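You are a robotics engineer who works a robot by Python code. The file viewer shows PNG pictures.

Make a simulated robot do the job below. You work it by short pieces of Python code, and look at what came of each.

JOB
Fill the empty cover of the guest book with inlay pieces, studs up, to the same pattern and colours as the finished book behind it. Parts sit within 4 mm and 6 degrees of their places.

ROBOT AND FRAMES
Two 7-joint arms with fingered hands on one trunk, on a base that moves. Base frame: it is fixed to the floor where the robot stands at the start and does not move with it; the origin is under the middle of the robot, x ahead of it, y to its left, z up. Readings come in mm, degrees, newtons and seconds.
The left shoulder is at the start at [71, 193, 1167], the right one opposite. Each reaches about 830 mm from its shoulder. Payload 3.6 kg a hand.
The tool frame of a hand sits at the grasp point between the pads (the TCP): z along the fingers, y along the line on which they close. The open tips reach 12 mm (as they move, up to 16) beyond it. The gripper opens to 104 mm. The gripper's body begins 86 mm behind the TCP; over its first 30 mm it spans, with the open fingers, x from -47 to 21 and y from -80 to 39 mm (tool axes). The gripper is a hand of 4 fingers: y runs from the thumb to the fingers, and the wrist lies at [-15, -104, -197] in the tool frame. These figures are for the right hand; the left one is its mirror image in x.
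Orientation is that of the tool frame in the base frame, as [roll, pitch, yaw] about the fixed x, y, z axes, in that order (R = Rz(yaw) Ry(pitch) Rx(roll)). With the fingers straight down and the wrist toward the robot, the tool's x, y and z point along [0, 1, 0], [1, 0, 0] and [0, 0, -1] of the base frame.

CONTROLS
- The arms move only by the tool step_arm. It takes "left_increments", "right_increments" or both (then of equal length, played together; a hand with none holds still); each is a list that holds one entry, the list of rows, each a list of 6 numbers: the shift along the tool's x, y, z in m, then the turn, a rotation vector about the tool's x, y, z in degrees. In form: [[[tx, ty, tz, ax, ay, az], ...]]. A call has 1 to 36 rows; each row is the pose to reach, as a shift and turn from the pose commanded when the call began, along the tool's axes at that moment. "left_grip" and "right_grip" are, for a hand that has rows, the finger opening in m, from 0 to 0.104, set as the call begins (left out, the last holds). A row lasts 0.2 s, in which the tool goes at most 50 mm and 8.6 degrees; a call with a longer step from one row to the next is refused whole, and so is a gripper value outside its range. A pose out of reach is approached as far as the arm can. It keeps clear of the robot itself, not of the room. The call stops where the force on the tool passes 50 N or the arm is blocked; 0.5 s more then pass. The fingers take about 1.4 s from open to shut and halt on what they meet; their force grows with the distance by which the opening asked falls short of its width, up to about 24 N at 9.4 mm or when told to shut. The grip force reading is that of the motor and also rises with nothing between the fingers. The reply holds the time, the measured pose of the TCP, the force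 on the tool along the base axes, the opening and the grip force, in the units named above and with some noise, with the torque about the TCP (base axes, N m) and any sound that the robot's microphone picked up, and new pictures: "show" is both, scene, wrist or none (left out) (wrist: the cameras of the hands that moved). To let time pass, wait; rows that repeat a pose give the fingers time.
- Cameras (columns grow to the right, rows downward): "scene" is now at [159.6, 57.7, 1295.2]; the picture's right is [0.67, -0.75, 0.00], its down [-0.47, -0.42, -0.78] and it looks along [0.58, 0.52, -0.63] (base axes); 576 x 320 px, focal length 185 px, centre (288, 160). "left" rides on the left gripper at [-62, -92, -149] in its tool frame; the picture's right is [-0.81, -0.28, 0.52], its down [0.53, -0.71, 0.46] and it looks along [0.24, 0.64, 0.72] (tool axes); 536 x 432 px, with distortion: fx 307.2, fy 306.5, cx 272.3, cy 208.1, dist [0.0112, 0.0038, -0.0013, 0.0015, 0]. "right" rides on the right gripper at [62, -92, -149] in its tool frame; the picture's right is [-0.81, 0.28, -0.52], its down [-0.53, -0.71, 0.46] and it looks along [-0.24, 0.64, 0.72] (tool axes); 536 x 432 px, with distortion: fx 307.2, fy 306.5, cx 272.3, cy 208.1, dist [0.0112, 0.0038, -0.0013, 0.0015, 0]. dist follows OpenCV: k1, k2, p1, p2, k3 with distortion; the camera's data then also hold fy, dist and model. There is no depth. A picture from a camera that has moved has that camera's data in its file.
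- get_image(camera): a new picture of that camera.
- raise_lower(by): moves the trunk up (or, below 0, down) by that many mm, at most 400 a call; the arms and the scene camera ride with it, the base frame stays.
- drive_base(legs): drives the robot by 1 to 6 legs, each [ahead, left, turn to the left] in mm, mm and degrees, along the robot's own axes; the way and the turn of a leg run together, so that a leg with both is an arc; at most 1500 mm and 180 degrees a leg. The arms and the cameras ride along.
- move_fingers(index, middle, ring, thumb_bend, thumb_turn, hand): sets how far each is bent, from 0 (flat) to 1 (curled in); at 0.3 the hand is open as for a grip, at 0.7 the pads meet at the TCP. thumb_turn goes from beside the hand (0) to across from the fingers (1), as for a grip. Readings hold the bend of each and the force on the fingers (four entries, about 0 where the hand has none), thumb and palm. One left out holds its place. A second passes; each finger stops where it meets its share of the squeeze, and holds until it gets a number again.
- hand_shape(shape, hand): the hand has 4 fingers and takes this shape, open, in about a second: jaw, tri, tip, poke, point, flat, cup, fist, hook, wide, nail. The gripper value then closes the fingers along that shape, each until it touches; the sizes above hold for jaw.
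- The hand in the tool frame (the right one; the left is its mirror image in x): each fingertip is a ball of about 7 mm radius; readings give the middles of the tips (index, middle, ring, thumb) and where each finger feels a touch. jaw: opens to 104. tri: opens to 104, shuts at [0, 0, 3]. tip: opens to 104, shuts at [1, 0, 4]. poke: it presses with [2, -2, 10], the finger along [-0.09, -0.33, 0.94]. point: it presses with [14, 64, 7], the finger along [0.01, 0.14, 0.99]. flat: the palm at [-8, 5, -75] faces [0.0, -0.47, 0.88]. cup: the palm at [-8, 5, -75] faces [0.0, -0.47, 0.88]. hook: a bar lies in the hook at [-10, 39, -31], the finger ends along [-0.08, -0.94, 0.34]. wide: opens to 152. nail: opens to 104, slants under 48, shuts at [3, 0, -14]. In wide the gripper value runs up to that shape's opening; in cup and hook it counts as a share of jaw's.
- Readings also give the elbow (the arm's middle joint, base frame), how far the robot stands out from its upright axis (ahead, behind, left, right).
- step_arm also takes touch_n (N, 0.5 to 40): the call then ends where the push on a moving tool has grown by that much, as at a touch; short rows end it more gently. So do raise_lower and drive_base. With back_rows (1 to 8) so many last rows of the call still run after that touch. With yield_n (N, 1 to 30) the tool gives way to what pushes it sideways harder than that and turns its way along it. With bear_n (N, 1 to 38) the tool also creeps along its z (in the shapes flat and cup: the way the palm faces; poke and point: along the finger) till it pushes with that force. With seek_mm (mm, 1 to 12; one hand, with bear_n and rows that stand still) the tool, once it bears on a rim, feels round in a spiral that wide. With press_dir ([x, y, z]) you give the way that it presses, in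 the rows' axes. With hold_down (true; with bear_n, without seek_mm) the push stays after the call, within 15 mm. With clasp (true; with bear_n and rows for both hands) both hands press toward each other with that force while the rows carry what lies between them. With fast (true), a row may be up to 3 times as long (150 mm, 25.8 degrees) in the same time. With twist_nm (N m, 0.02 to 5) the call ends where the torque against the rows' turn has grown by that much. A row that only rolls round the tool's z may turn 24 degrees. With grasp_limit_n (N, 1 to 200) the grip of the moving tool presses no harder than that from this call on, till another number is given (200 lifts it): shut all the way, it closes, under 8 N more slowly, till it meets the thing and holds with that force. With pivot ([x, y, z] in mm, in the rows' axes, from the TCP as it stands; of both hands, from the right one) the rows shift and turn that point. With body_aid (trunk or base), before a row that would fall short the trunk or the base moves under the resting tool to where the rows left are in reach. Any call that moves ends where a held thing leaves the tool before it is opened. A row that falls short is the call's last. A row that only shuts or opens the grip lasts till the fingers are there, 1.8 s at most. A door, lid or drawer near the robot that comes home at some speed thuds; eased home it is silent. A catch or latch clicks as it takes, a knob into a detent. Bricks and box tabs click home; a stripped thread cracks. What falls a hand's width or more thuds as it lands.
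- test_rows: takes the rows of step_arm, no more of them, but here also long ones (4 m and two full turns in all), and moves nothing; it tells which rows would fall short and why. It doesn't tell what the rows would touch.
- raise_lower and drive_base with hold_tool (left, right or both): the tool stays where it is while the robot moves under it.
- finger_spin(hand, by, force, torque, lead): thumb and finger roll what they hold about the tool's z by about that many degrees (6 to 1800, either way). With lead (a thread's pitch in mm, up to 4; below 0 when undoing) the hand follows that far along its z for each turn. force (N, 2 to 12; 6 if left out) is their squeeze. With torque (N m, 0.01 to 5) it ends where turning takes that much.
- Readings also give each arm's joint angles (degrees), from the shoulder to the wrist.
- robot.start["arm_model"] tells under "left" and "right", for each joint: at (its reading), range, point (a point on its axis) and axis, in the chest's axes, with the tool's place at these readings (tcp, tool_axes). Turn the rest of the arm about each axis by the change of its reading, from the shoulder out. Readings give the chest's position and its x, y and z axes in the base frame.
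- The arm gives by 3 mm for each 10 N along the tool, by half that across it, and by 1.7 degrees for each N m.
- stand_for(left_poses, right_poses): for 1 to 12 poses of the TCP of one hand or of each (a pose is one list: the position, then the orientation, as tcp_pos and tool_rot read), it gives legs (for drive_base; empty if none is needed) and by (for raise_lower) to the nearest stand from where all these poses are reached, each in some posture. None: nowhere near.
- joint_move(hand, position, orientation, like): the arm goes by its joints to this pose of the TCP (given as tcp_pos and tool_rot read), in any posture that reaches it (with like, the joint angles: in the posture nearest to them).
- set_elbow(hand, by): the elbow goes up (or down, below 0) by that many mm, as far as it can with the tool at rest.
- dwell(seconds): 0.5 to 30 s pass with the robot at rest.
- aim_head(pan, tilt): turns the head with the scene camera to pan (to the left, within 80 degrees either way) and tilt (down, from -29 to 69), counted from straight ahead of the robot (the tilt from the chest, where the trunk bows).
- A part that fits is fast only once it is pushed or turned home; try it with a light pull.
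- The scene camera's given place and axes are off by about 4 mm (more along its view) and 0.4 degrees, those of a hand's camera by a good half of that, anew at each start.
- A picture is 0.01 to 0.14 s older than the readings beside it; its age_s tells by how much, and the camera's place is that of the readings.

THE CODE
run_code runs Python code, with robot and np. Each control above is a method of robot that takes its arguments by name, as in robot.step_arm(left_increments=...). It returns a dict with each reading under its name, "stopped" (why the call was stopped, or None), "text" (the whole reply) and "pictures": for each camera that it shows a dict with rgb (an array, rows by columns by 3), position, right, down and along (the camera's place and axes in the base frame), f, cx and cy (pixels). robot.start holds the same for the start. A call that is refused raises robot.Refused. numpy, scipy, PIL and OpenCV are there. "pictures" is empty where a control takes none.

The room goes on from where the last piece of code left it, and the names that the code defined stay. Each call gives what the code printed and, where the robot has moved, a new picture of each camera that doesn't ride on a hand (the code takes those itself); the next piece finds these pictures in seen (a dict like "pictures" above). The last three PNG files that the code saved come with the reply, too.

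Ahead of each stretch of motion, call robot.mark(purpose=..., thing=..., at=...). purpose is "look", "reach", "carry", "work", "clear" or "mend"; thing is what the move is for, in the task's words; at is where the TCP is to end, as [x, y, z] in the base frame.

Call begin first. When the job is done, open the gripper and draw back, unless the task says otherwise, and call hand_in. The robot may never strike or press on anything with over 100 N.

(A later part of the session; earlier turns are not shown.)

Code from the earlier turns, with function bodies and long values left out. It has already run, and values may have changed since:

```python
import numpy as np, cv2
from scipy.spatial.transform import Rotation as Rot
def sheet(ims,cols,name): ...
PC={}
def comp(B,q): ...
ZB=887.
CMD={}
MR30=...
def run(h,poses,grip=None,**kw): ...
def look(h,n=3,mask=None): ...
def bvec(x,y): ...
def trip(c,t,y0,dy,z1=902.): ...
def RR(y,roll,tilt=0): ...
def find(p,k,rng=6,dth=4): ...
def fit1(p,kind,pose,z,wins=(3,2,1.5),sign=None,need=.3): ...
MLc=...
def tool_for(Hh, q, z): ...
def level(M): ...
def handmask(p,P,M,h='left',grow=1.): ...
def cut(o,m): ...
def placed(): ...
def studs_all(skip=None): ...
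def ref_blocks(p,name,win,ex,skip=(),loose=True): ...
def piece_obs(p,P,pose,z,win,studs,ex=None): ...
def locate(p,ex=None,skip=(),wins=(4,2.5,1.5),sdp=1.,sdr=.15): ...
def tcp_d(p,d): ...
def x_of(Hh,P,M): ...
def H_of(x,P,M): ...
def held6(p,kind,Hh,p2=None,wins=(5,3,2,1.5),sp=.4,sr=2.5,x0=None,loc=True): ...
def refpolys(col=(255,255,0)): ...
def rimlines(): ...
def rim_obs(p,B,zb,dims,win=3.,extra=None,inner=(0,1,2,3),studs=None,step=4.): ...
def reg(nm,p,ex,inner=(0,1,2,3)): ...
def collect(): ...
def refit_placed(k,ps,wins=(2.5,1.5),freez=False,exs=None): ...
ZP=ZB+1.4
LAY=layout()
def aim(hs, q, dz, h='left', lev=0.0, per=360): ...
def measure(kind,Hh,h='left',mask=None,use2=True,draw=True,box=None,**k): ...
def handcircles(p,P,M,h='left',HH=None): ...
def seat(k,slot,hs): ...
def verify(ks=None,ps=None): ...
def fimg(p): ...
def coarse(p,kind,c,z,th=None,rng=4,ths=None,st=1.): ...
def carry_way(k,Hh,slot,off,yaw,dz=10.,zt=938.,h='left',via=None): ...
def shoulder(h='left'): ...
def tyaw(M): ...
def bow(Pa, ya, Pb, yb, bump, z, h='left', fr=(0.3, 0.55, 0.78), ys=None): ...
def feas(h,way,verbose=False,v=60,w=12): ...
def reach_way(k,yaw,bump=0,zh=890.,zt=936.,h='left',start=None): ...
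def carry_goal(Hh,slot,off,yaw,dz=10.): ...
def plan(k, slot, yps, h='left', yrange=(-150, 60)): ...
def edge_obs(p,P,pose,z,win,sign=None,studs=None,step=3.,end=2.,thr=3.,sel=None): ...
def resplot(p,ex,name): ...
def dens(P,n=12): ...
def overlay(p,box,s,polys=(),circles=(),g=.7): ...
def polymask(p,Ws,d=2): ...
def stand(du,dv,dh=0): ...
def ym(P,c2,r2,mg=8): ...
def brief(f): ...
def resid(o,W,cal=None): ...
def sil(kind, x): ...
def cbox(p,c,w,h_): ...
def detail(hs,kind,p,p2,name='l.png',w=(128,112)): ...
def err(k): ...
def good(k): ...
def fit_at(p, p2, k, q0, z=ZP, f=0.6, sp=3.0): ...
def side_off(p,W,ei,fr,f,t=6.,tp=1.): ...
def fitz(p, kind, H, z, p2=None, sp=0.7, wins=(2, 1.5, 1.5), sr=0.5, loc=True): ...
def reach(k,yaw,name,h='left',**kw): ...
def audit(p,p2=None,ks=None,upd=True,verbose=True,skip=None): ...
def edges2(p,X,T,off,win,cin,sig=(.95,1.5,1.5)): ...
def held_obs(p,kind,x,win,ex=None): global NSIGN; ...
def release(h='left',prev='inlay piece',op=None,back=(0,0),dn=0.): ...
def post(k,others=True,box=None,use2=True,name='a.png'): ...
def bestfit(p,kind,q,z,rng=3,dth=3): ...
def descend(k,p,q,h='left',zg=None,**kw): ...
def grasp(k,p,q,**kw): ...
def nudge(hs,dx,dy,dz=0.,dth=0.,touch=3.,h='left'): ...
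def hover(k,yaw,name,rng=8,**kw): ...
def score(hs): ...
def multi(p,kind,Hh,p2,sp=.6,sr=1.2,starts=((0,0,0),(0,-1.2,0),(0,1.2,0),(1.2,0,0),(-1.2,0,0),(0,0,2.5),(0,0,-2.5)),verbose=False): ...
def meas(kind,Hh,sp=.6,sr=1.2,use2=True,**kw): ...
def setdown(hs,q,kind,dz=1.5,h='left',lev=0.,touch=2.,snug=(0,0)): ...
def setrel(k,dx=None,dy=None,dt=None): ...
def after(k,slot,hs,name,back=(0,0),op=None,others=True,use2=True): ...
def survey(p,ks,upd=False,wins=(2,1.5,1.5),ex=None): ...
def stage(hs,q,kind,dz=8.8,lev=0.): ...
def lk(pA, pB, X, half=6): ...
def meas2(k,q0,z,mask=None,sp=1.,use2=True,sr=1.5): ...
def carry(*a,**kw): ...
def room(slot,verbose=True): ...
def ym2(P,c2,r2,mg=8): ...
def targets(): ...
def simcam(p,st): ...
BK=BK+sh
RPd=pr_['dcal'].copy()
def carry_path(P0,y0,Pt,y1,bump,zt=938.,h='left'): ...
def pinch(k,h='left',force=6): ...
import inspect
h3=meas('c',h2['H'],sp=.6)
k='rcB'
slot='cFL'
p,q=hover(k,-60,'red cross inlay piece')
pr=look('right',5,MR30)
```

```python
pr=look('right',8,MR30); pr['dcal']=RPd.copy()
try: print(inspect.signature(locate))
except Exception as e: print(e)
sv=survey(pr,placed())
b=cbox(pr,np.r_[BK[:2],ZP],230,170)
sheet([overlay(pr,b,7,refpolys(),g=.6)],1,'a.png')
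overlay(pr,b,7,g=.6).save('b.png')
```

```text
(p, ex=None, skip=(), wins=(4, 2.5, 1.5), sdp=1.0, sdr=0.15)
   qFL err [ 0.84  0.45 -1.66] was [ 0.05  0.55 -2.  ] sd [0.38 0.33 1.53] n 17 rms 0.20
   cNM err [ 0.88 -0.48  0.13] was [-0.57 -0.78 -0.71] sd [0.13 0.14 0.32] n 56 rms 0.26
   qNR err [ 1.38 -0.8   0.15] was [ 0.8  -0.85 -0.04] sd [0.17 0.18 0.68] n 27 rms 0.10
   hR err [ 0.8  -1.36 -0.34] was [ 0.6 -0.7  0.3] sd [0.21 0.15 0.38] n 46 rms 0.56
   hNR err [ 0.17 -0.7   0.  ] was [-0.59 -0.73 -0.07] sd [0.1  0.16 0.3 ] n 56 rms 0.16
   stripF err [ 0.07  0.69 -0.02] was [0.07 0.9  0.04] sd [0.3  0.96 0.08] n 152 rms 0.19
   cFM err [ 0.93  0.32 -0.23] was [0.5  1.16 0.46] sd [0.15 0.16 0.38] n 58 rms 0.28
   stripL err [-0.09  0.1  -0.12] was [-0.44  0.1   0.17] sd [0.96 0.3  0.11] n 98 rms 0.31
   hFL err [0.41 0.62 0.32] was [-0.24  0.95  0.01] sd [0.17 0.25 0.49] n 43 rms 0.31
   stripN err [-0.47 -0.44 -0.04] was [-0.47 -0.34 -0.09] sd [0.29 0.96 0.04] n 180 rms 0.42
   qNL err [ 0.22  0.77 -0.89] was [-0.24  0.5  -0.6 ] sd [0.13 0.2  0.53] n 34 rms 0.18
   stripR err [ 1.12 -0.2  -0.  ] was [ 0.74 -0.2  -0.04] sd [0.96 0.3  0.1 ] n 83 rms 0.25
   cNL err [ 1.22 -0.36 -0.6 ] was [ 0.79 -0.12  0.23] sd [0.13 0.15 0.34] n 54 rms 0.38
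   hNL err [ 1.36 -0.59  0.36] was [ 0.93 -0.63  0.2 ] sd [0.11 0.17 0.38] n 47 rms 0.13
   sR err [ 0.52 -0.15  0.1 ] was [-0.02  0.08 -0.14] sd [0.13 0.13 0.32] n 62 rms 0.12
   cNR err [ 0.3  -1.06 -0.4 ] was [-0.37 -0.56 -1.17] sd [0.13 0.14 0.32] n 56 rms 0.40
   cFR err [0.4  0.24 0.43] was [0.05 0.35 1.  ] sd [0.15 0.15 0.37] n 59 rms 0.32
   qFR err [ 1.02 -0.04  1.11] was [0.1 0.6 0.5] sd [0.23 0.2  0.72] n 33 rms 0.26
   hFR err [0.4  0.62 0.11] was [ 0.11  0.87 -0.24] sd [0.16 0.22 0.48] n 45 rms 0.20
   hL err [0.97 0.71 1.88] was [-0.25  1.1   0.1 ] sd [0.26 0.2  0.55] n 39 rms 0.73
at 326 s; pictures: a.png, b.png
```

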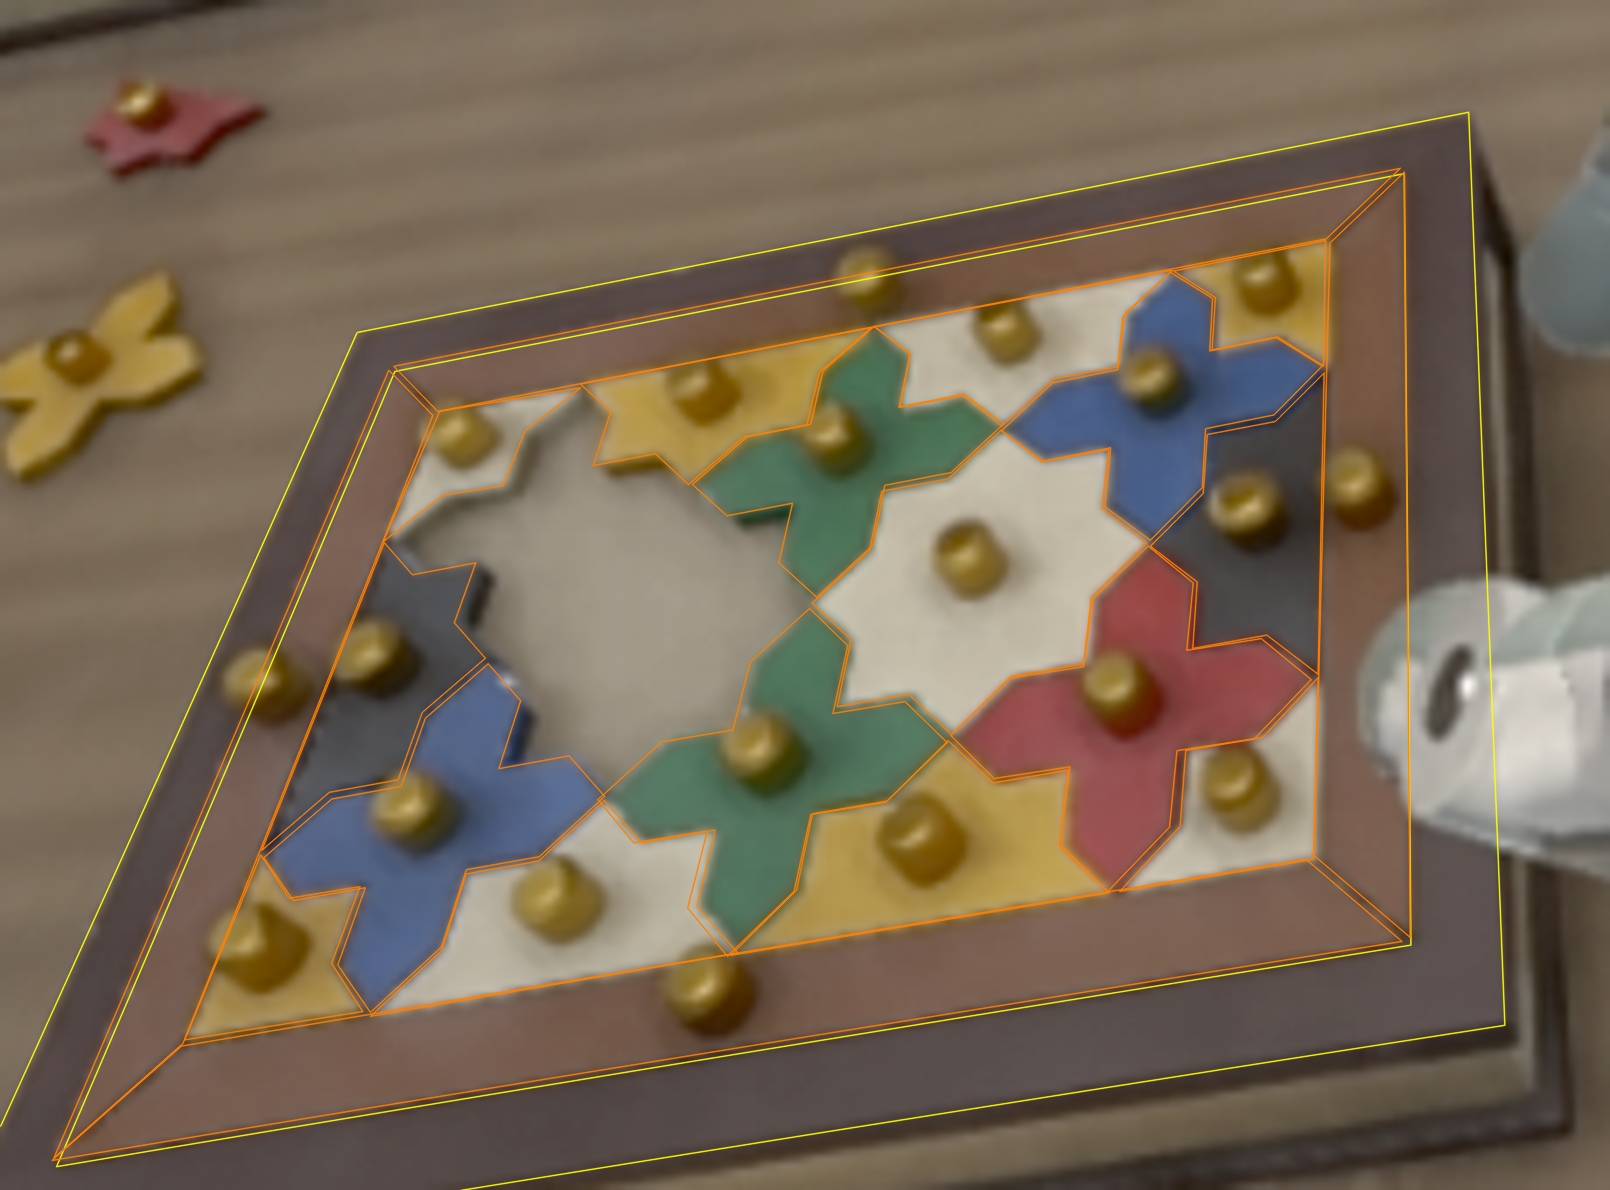

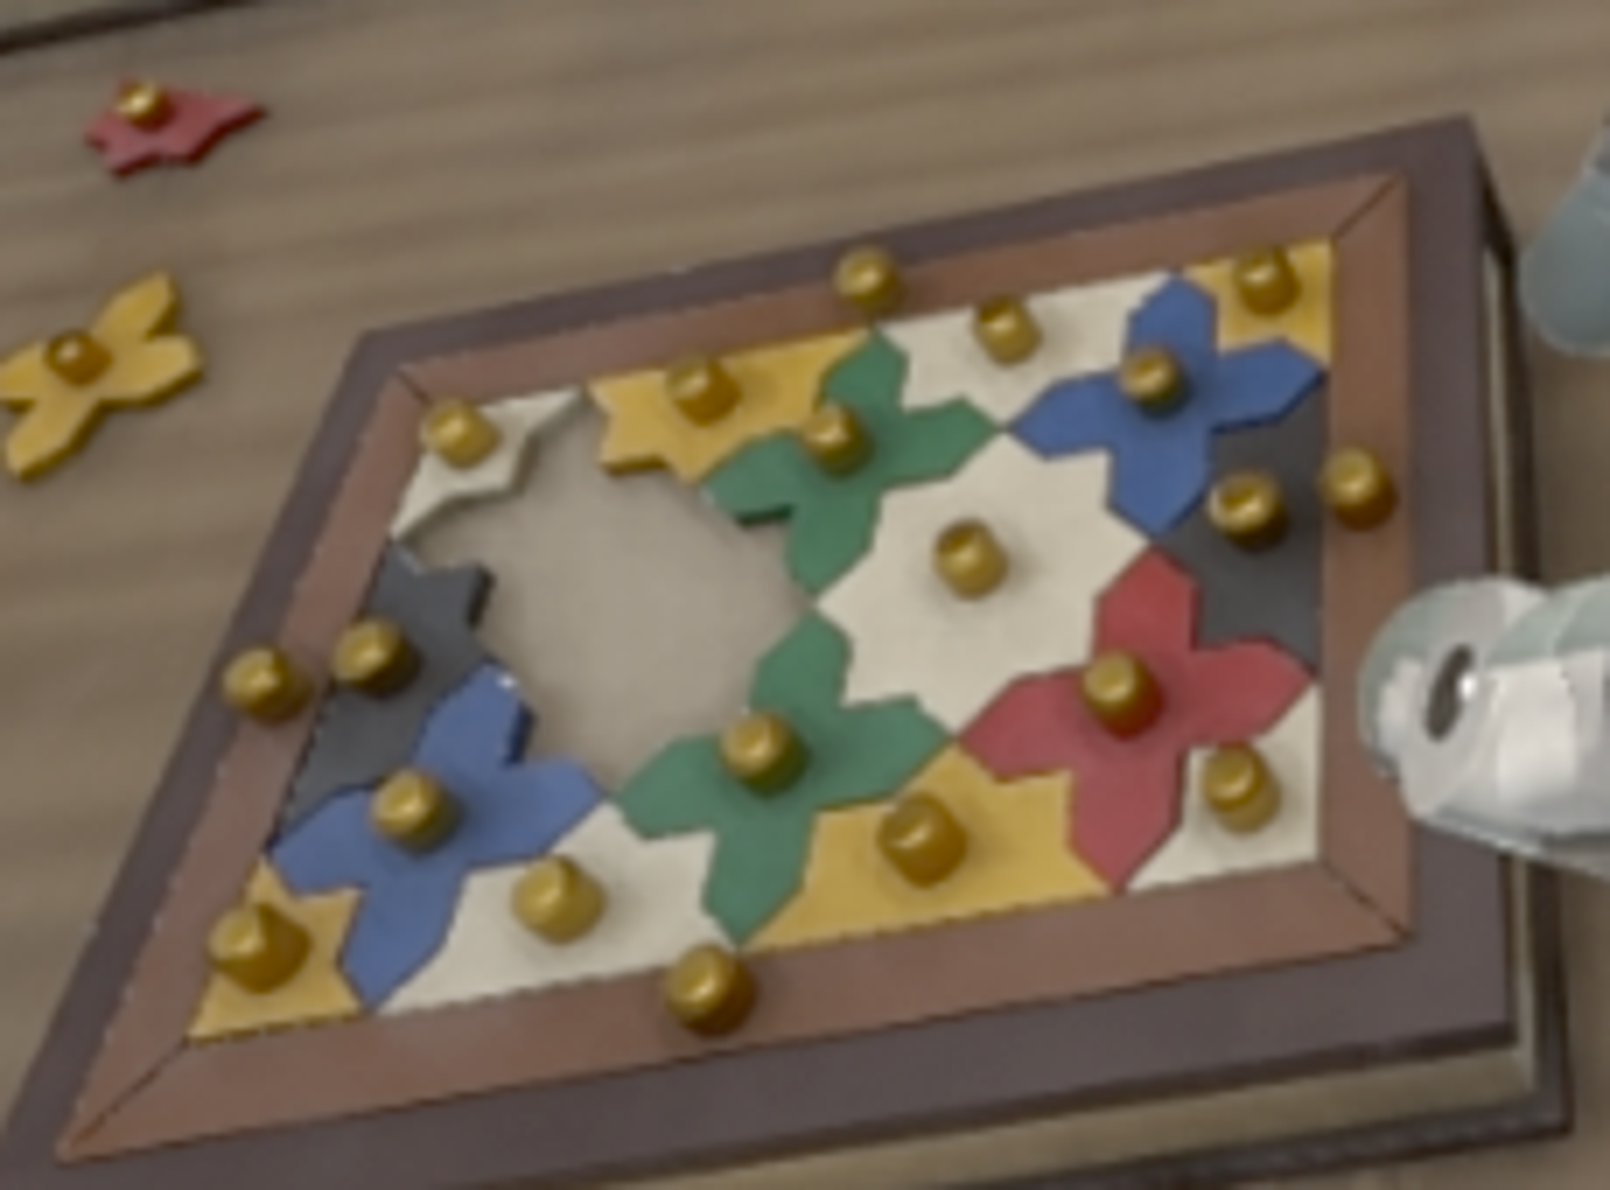

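```python
setrel('gcA',0.35,-0.4,0.); setrel('yhB',-.3,-.6,0)
locate(pr,None,skip=()); print(pr['dcal'],RPd)
sv=survey(pr,placed())
```

```text
[ 0.17 -0.23 -0.44  0.11  0.09 -0.01] [ 0.39 -0.25 -0.18  0.08  0.11  0.02]
   qFL err [ 0.3   0.62 -1.77] was [ 0.05  0.55 -2.  ] sd [0.38 0.33 1.53] n 17 rms 0.21
   cNM err [ 0.47 -0.39  0.2 ] was [ 0.35 -0.4   0.  ] sd [0.13 0.14 0.32] n 56 rms 0.26
   qNR err [ 1.04 -0.7   0.19] was [ 0.8  -0.85 -0.04] sd [0.17 0.18 0.68] n 27 rms 0.10
   hR err [ 0.43 -1.23 -0.31] was [ 0.6 -0.7  0.3] sd [0.21 0.15 0.38] n 46 rms 0.58
   hNR err [-0.2  -0.63  0.04] was [-0.3 -0.6  0. ] sd [0.1  0.16 0.3 ] n 56 rms 0.16
   stripF err [0.07 0.93 0.02] was [0.07 0.9  0.04] sd [0.3  0.96 0.08] n 151 rms 0.21
   cFM err [ 0.46  0.49 -0.2 ] was [0.5  1.16 0.46] sd [0.15 0.16 0.38] n 58 rms 0.28
   stripL err [-0.66  0.1  -0.05] was [-0.44  0.1   0.17] sd [0.96 0.3  0.11] n 99 rms 0.31
   hFL err [-0.11  0.8   0.37] was [-0.24  0.95  0.01] sd [0.17 0.25 0.49] n 43 rms 0.32
   stripN err [-0.47 -0.4  -0.01] was [-0.47 -0.34 -0.09] sd [0.29 0.96 0.04] n 181 rms 0.44
   qNL err [-0.25  0.77 -0.85] was [-0.24  0.5  -0.6 ] sd [0.13 0.2  0.53] n 34 rms 0.18
   stripR err [ 0.76 -0.2   0.04] was [ 0.74 -0.2  -0.04] sd [0.96 0.3  0.1 ] n 83 rms 0.24
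   cNL err [ 0.74 -0.32 -0.54] was [ 0.79 -0.12  0.23] sd [0.13 0.15 0.34] n 54 rms 0.38
   hNL err [ 0.91 -0.57  0.33] was [ 0.93 -0.63  0.2 ] sd [0.11 0.17 0.4 ] n 46 rms 0.12
   sR err [ 0.09 -0.01  0.14] was [-0.02  0.08 -0.14] sd [0.13 0.13 0.32] n 62 rms 0.11
   cNR err [-0.07 -0.95 -0.36] was [-0.37 -0.56 -1.17] sd [0.13 0.14 0.32] n 56 rms 0.38
   cFR err [-0.01  0.44  0.45] was [0.05 0.35 1.  ] sd [0.15 0.15 0.37] n 59 rms 0.33
   qFR err [0.63 0.19 1.12] was [0.1 0.6 0.5] sd [0.23 0.2  0.72] n 33 rms 0.27
   hFR err [-0.07  0.84  0.15] was [ 0.11  0.87 -0.24] sd [0.16 0.22 0.48] n 45 rms 0.21
   hL err [-0.1   0.85  0.24] was [-0.25  1.1   0.1 ] sd [0.27 0.19 0.57] n 41 rms 0.68
at 326 s; pictures: none, as the robot has not moved
```

```python
RPd=pr['dcal'].copy()
for j,v in dict(gcA=(.47,-.39,.2),gcB=(.46,.65,0),dhB=(-.25,1.05,0),wqB=(.15,.6,-1.9),yhA=(-.15,.85,.2),bcB=(.77,-.22,-.1),yhB=(-.25,-.63,0),rcA=(-.15,-.75,-.6)).items(): setrel(j,*v)
qs=room('cFL')
Hh=grasp(k,p,q)
```

```text
cFL best offset [-0.02  0.47 -0.6 ] gaps [-0.34 -0.32 -0.21  0.59  0.71  0.88  1.48]
left t 327.5  pos [640.9  585.33 857.39] yaw -43.5 err [-0.41 -1.01 -0.15] [ 0.01 -0.11 -0.1 ] rd [ 0.2   0.47 -0.09] F [0.1, -0.8, 3.3] open 24.8 grip 0.2
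   q [85.8, 82.0, -103.6, 121.6, 49.3, -24.6, 22.3] elbow [412.0, 848.5, 1207.8] ff [3.0, 0.0] tips [[0.2, 19.7, 3.9], [0.4, -20.2, 2.3]]
   >> left joints allow a turn about the tool's z of: [0.0, 0.0]
stud in tool [ 0.77 -2.27 12.01] shift [-0.98  0.44 -0.14] 0.1936982192780521
left t 328.3  pos [641.37 586.81 857.72] yaw -43.5 err [-0.45  0.08 -0.84] [ 0.17  0.01 -0.09] rd [ 0.23 -0.31  0.08] F [-0.1, 1.1, 1.4] open 12.6 grip 0.1
   q [85.9, 82.0, -103.6, 121.5, 49.8, -24.9, 21.9] elbow [412.0, 848.5, 1207.8] ff [1.6, 0.2] tips [[-0.3, 13.1, 4.2], [-1.2, -14.3, 2.7]]
   >> left joints allow a turn about the tool's z of: [0.0, 0.0]
left t 329.4  pos [641.55 586.8  858.1 ] yaw -43.5 err [-0.15  0.04 -0.75] [ 0.14  0.02 -0.07] rd [ 0.25 -0.3   0.1 ] F [-0.3, 0.1, 0.5] open 4.5 grip 6.1
   q [86.0, 82.0, -103.5, 121.6, 49.9, -25.0, 21.9] elbow [408.3, 851.9, 1207.5] ff [6.6, 6.0] tips [[-2.3, 8.3, 4.1], [-0.4, -14.5, 2.9]]
   >> left joints allow a turn about the tool's z of: [0.0, 0.0]
gripped: moved [-1.43  1.14 -3.43] in tool [-0.92 -3.51 12.73] rms 0.27 touch [[-2.1, 4.4, 5.4], [-0.3, -9.0, 3.5]]
at 329 s; pictures: scene, s.png
```

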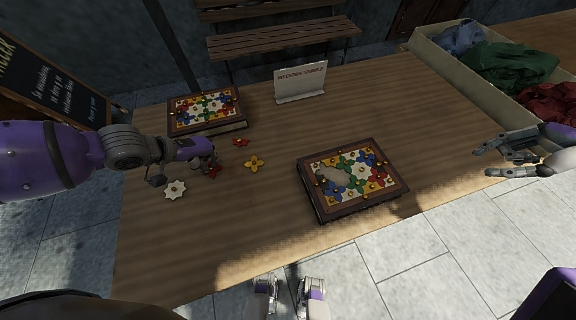

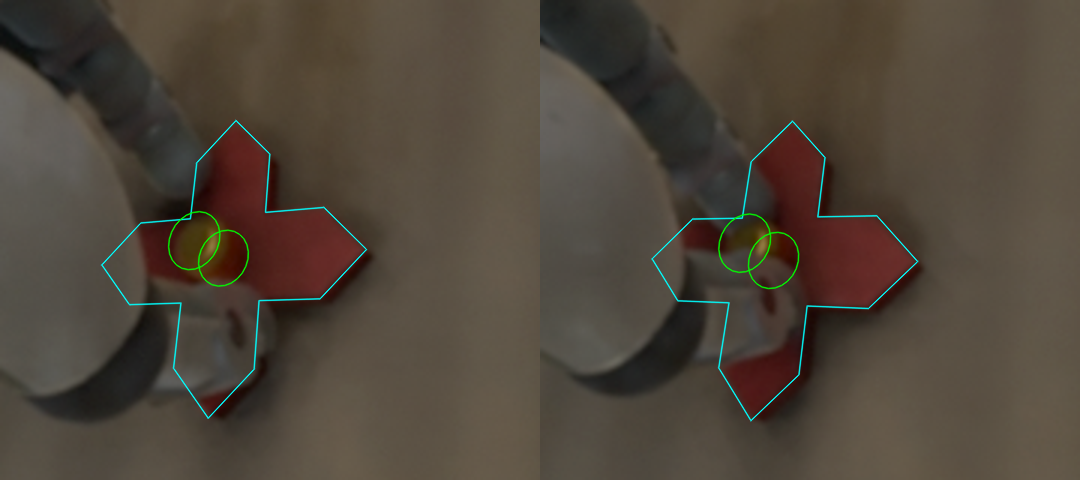

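```python
e=qs-np.array(LAY[slot][1]); print(e)
carry(k,Hh,slot,(0.,0.55,-0.6),-61,'red cross inlay piece',dz=11)
h1=meas('c',Hh,sp=.8)
```

```text
[-0.02  0.47 -0.6 ]
turn -60 -> -61 bump 0
left t 332.3  pos [604.84 250.09 912.63] yaw -43.8 err [ 0.19 -0.83  0.16] [-0.19  0.18  0.44] rd [-0.14 -0.09  0.17] F [-0.4, -0.3, -0.7] open 3.7 grip 5.8
   q [87.8, 23.4, -94.8, 121.2, 31.3, -72.8, 67.6] elbow [595.7, 616.3, 1125.7] ff [6.5, 6.5] tips [[-2.2, 7.0, 4.0], [-0.1, -13.5, 3.5]]
   >> left joints allow a turn about the tool's z of: [220.0, -110.0]
55.9 held rel [-62.7   33.26  89.74] dz 10.73 tilt(book xy) [ 0.07 -1.76] sd [0.2  0.11 0.3  0.35 0.61 0.64] n 37 30 rms 0.29 | slip [ 0.15  0.1   0.93 -1.52 -0.58 -0.02] dcal [-0.59 -0.35  0.04] | in tool [-0.85 -3.21 13.4 ] | spread [0.04 0.04]
at 332 s; pictures: scene, l.png
```

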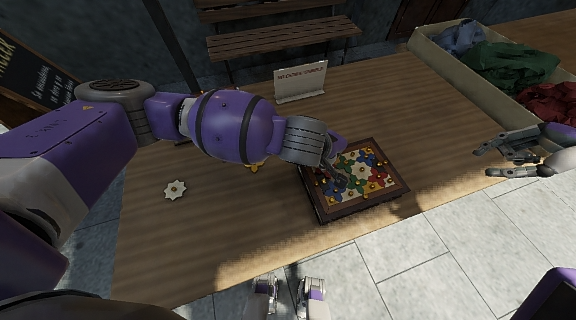

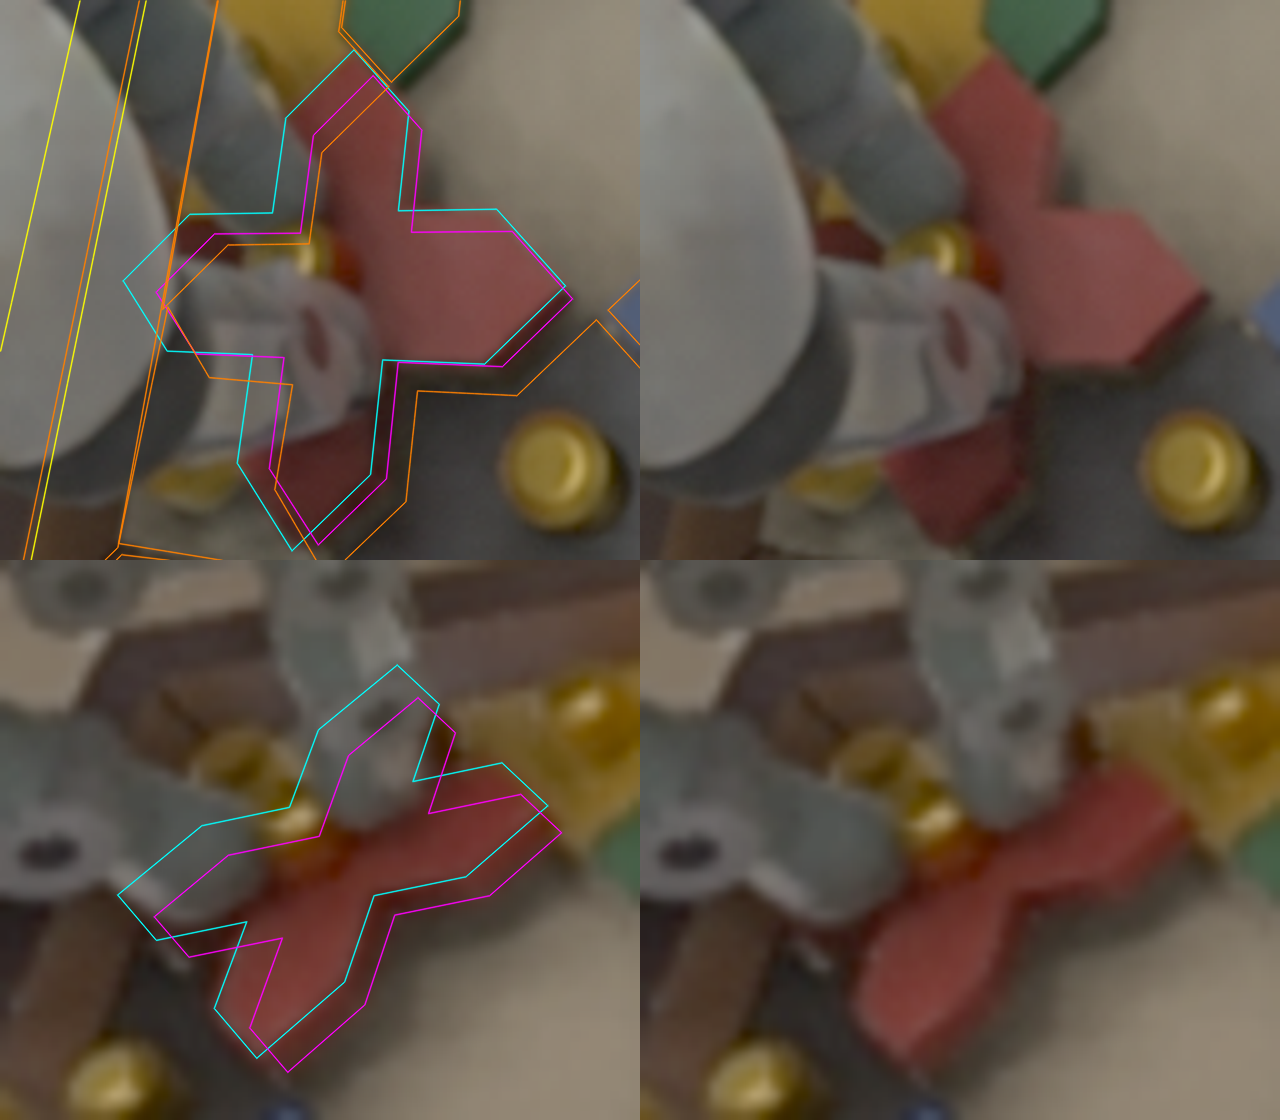

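```python
qt=np.array(LAY[slot][1])+[0.0,0.55,-0.6]
stage(h1,qt,'c',dz=8.5,lev=.6)
h1b=meas('c',h1['H'],sp=.5); print(qt)
```

```text
left t 333.0  pos [604.89 251.48 909.94] yaw -44.4 err [ 1.15  0.43 -0.35] [-0.02 -0.31 -0.05] rd [ 0.31 -0.48  0.16] F [-0.2, 0.4, -0.2] open 3.7 grip 6.4
   q [87.9, 22.9, -95.2, 120.7, 31.7, -73.1, 66.8] elbow [593.9, 615.7, 1125.4] ff [6.4, 6.5] tips [[-1.2, 6.8, 4.3], [-0.1, -13.5, 3.5]]
   >> left joints allow a turn about the tool's z of: [220.0, -110.0]
56.6 held rel [-63.36  32.96  89.95] dz 7.84 tilt(book xy) [ 0.19 -0.69] sd [0.19 0.11 0.28 0.34 0.6  0.63] n 37 30 rms 0.22 | slip [ 0.    0.14  0.06  0.22 -0.11  1.77] dcal [ 0.28 -0.99  0.02] | in tool [-0.87 -3.1  13.45] | spread [0.04 0.05]
[-63.85  32.48  -0.6 ]
at 333 s; pictures: scene, l.png
```

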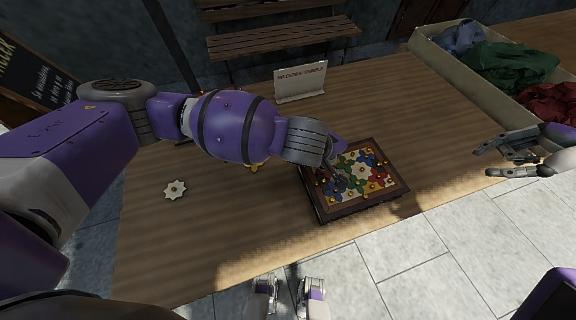

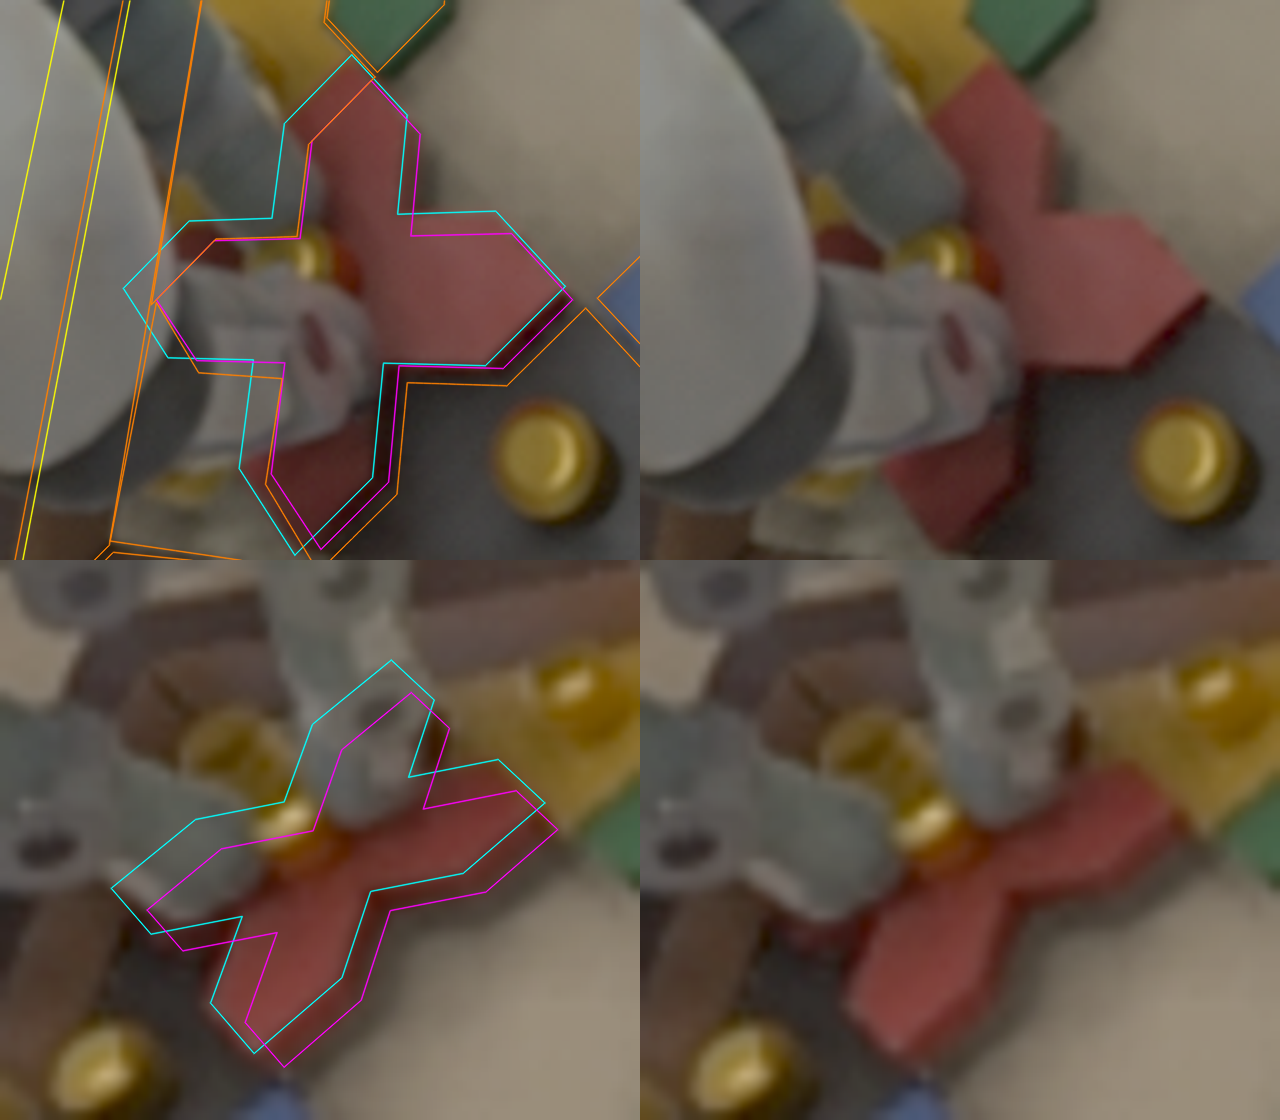

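```python
P,M=aim(h1b,qt+[-.05,-.05,0],7.8,'left',.5,90)
steps=[(0,0,0),(0,0,-1.4),(0,-.15,-2.8),(0,-.45,-4.0),(0,-.5,-5.0),(0,-.45,-5.6)]
r=run('left',[(P+bvec(a,b)+[0,0,c],M) for a,b,c in steps],touch_n=2.5)
h2=meas('c',h1b['H'],sp=.5); print(r['stopped'])
```

```text
left t 334.3 STOP pos [603.69 252.25 908.29] yaw -45.0 err [0.74 0.96 3.76] [ 0.13  0.02 -0.07] rd [ 0.41 -0.85  0.31] F [-0.3, -0.8, -0.2] open 4.1 grip 5.7
   q [88.0, 22.9, -95.1, 120.4, 32.7, -72.9, 66.0] elbow [596.2, 614.1, 1126.9] ff [7.0, 6.4] tips [[-1.0, 7.8, 3.7], [-0.4, -14.3, 3.2]]
   >> left joints allow a turn about the tool's z of: [220.0, -110.0]
   >> stopped in row 4 (left hand): the force on the tool changed by as much as was asked; the commanded pose now lies on the row's line, as far along as th
53.6 held rel [-64.12  32.46  94.12] dz 6.76 tilt(book xy) [-0.73  0.36] sd [0.19 0.12 0.29 0.35 0.63 0.65] n 36 31 rms 0.37 | slip [-0.05  0.45  0.05  0.76 -0.44 -2.16] dcal [-0.3  -1.54 -0.1 ] | in tool [-0.98 -2.75 13.5 ] | spread [0.07 0.06]
stopped in row 4 (left hand): the force on the tool changed by as much as was asked; the commanded pose now lies on the row's line, as far along as the tool got
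at 334 s; pictures: scene, l.png
```

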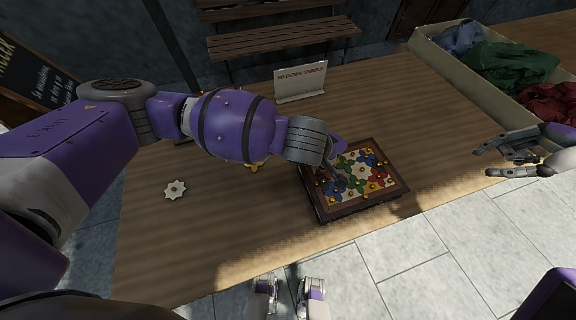

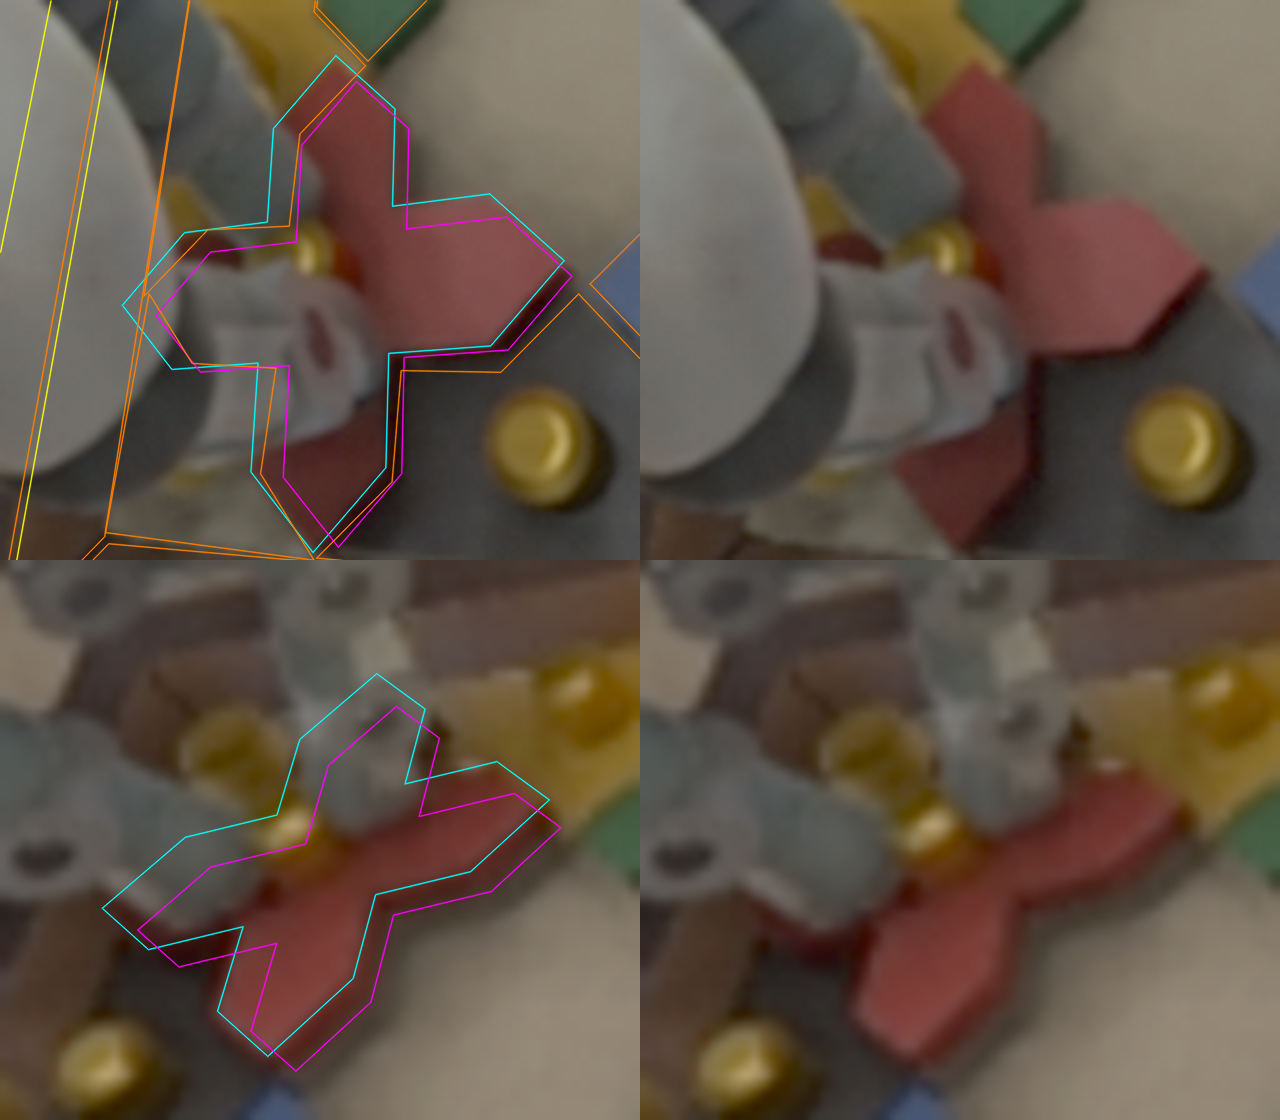

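```python
P,M=aim(h2,qt+[0.05,0,0],7.9,'left',.3,90)
P0,M0=CMD['left']
robot.mark(purpose='carry',thing='red cross inlay piece',at=(P+[0,0,-5.6]).tolist())
r=run('left',[(P0*.5+P*.5+[0,0,.5],Rot.from_rotvec(Rot.from_matrix(M@M0.T).as_rotvec()*.4).as_matrix()@M0),(P,M)],touch_n=2.5)
h3=meas('c',h2['H'],sp=.5); print(r['stopped'])
```

```text
left t 335.2  pos [604.64 250.92 908.99] yaw -49.8 err [ 1.03 -0.82 -0.46] [ 0.15 -0.33 -0.09] rd [ 0.36 -0.52  0.41] F [0.0, 0.0, -0.2] open 4.1 grip 5.7
   q [88.8, 23.8, -95.6, 120.2, 34.1, -69.3, 61.3] elbow [597.7, 618.4, 1130.2] ff [6.5, 6.3] tips [[-1.0, 7.8, 3.7], [-0.4, -14.3, 3.2]]
   >> left joints allow a turn about the tool's z of: [210.0, -120.0]
54.2 held rel [-63.42  32.71  88.44] dz 6.93 tilt(book xy) [-0.53  0.23] sd [0.19 0.11 0.28 0.34 0.6  0.67] n 36 31 rms 0.23 | slip [ 0.16  1.24  0.26  0.05 -0.33  0.88] dcal [ 0.14 -0.86 -0.57] | in tool [-0.86 -2.72 13.77] | spread [0.04 0.04]
None
at 335 s; pictures: scene, l.png
```

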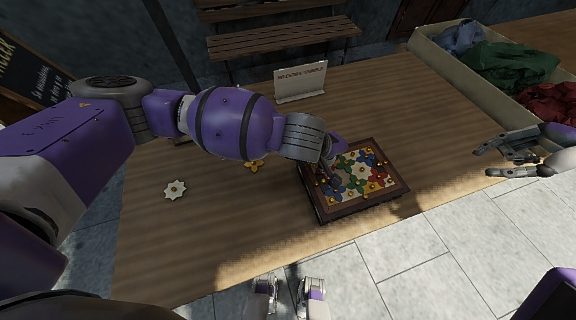

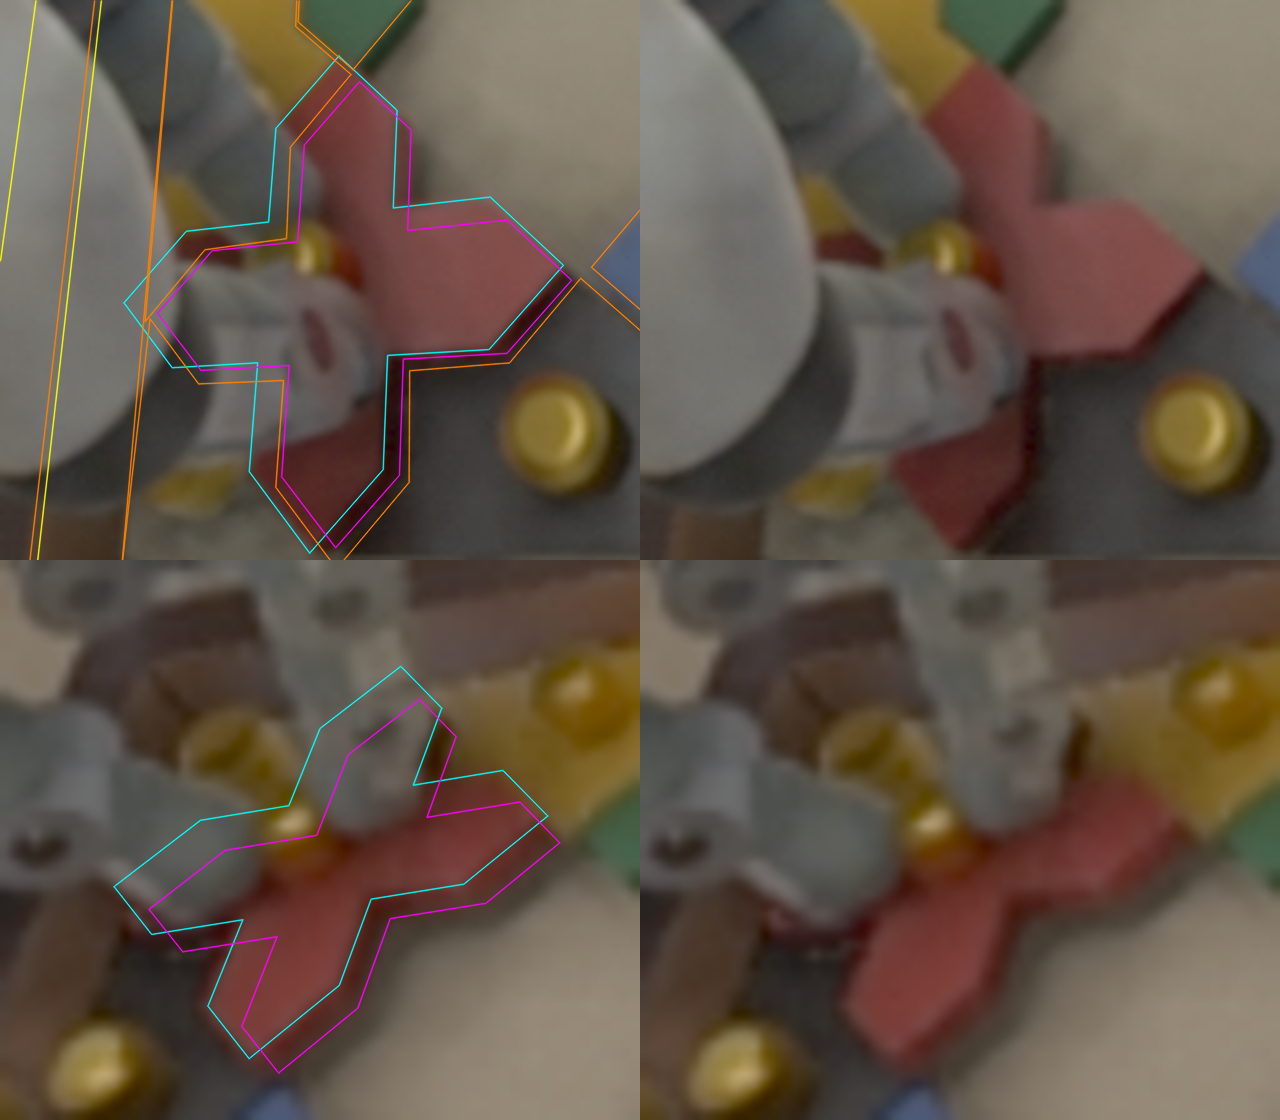

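```python
P,M=aim(h3,h3['q']+[-.2,-.1,.6],h3['c'][2]-ZB,'left',0,90)
steps=[(0,0,-1.),(0,0,-2.),(-.1,-.2,-3.),(-.1,-.25,-4.),(-.1,-.25,-4.8)]
r=run('left',[(P+bvec(a,b)+[0,0,c],M) for a,b,c in steps],touch_n=2.5)
h4=meas('c',h3['H'],sp=.5); print(r['stopped'])
```

```text
left t 337.0 STOP pos [603.7  251.13 905.45] yaw -49.0 err [ 0.24 -0.61  0.91] [-0.02  0.12  0.14] rd [ 0.4  -0.13 -0.15] F [-0.4, -0.6, 1.6] open 4.1 grip 6.1
   q [88.2, 23.7, -95.6, 120.0, 33.6, -69.6, 62.0] elbow [596.2, 619.7, 1125.7] ff [6.7, 6.8] tips [[-0.9, 8.3, 4.9], [0.7, -14.2, 2.4]]
   >> left joints allow a turn about the tool's z of: [210.0, -120.0]
   >> stopped in row 5 (left hand): the force on the tool changed by as much as was asked; the commanded pose now lies on the row's line, as far along as th
38.6 held rel [-63.92  31.55  86.79] dz 4.27 tilt(book xy) [-3.98  0.32] sd [0.2  0.11 0.29 0.36 0.57 0.67] n 36 26 rms 0.49 | slip [-0.09  1.2  -0.59  1.16 -2.84  2.53] dcal [-0.08 -1.11 -0.6 ] | in tool [-1.35 -2.9  13.15] | spread [0.07 0.09]
stopped in row 5 (left hand): the force on the tool changed by as much as was asked; the commanded pose now lies on the row's line, as far along as the tool got
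at 337 s; pictures: scene, l.png
```

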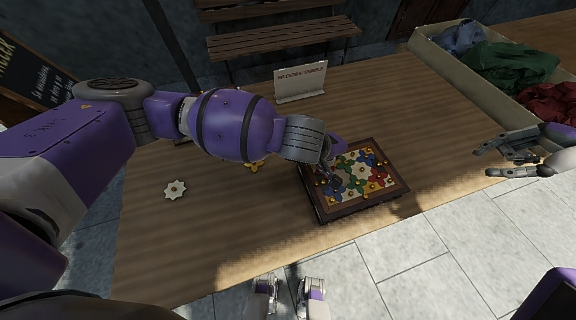

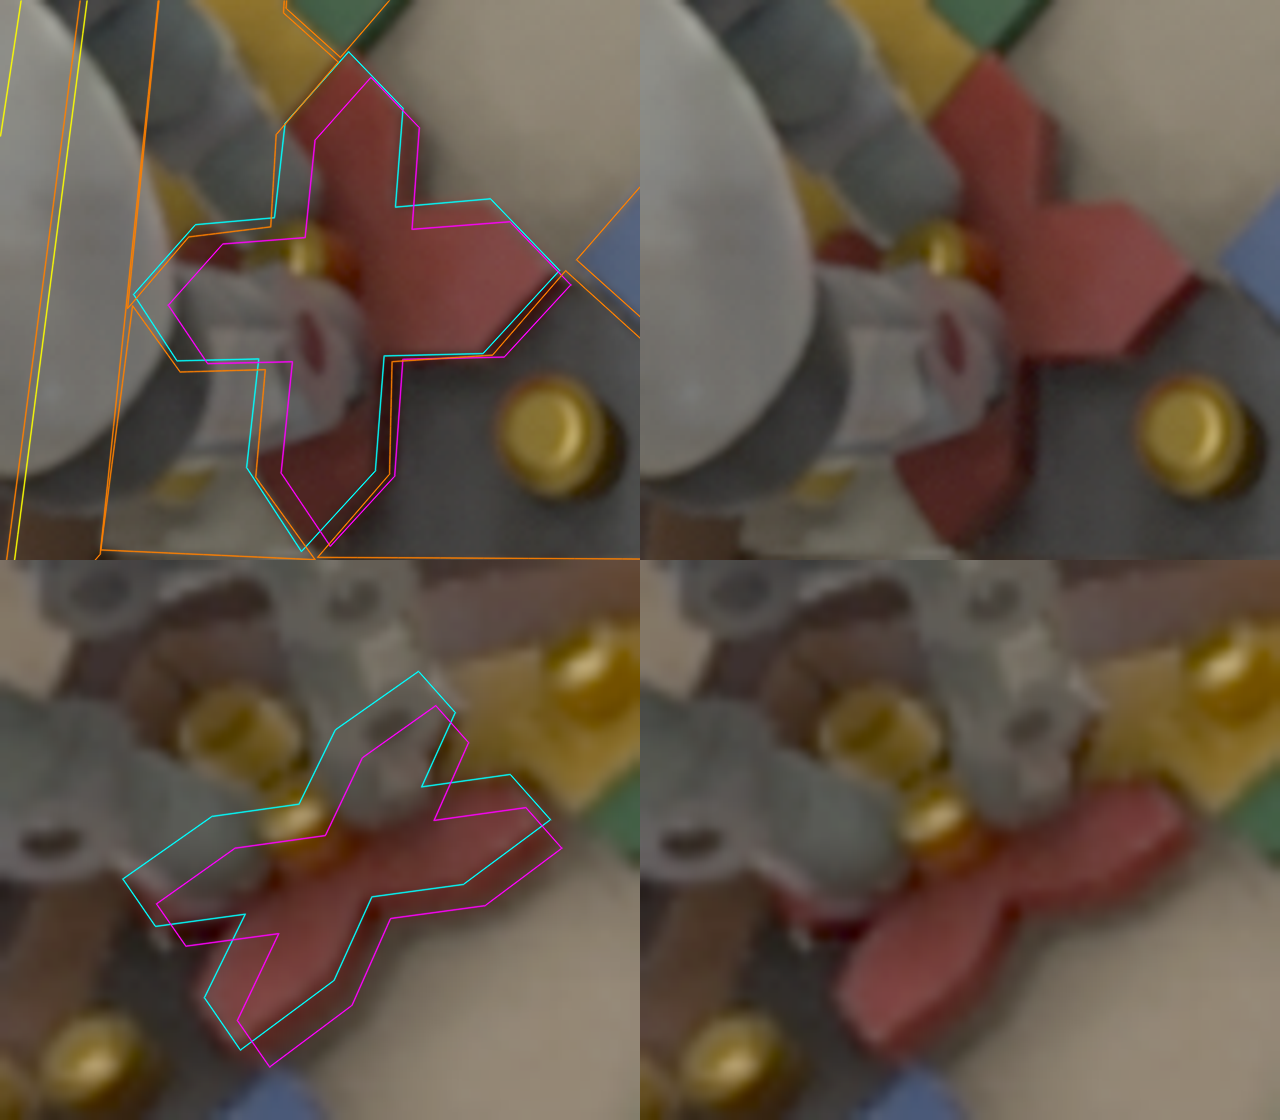

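```python
p=look('left',10,MLc); p2=look('right',10,MR30); p['dcal']=h4['p']['dcal']; p2['dcal']=h4['p2']['dcal']
cc=np.r_[comp(BK,np.array([-72,12,0]))[:2],ZP]
b1=cbox(p,cc,100,100); b2=cbox(p2,cc,56,56)
sheet([overlay(p,b1,9,g=.42),overlay(h3['p'],cbox(h3['p'],cc,100,100),9,g=.42),overlay(p2,b2,16,g=.45),overlay(h3['p2'],b2,16,g=.45)],2,'l.png')
```

```text
at 337 s; pictures: l.png
```

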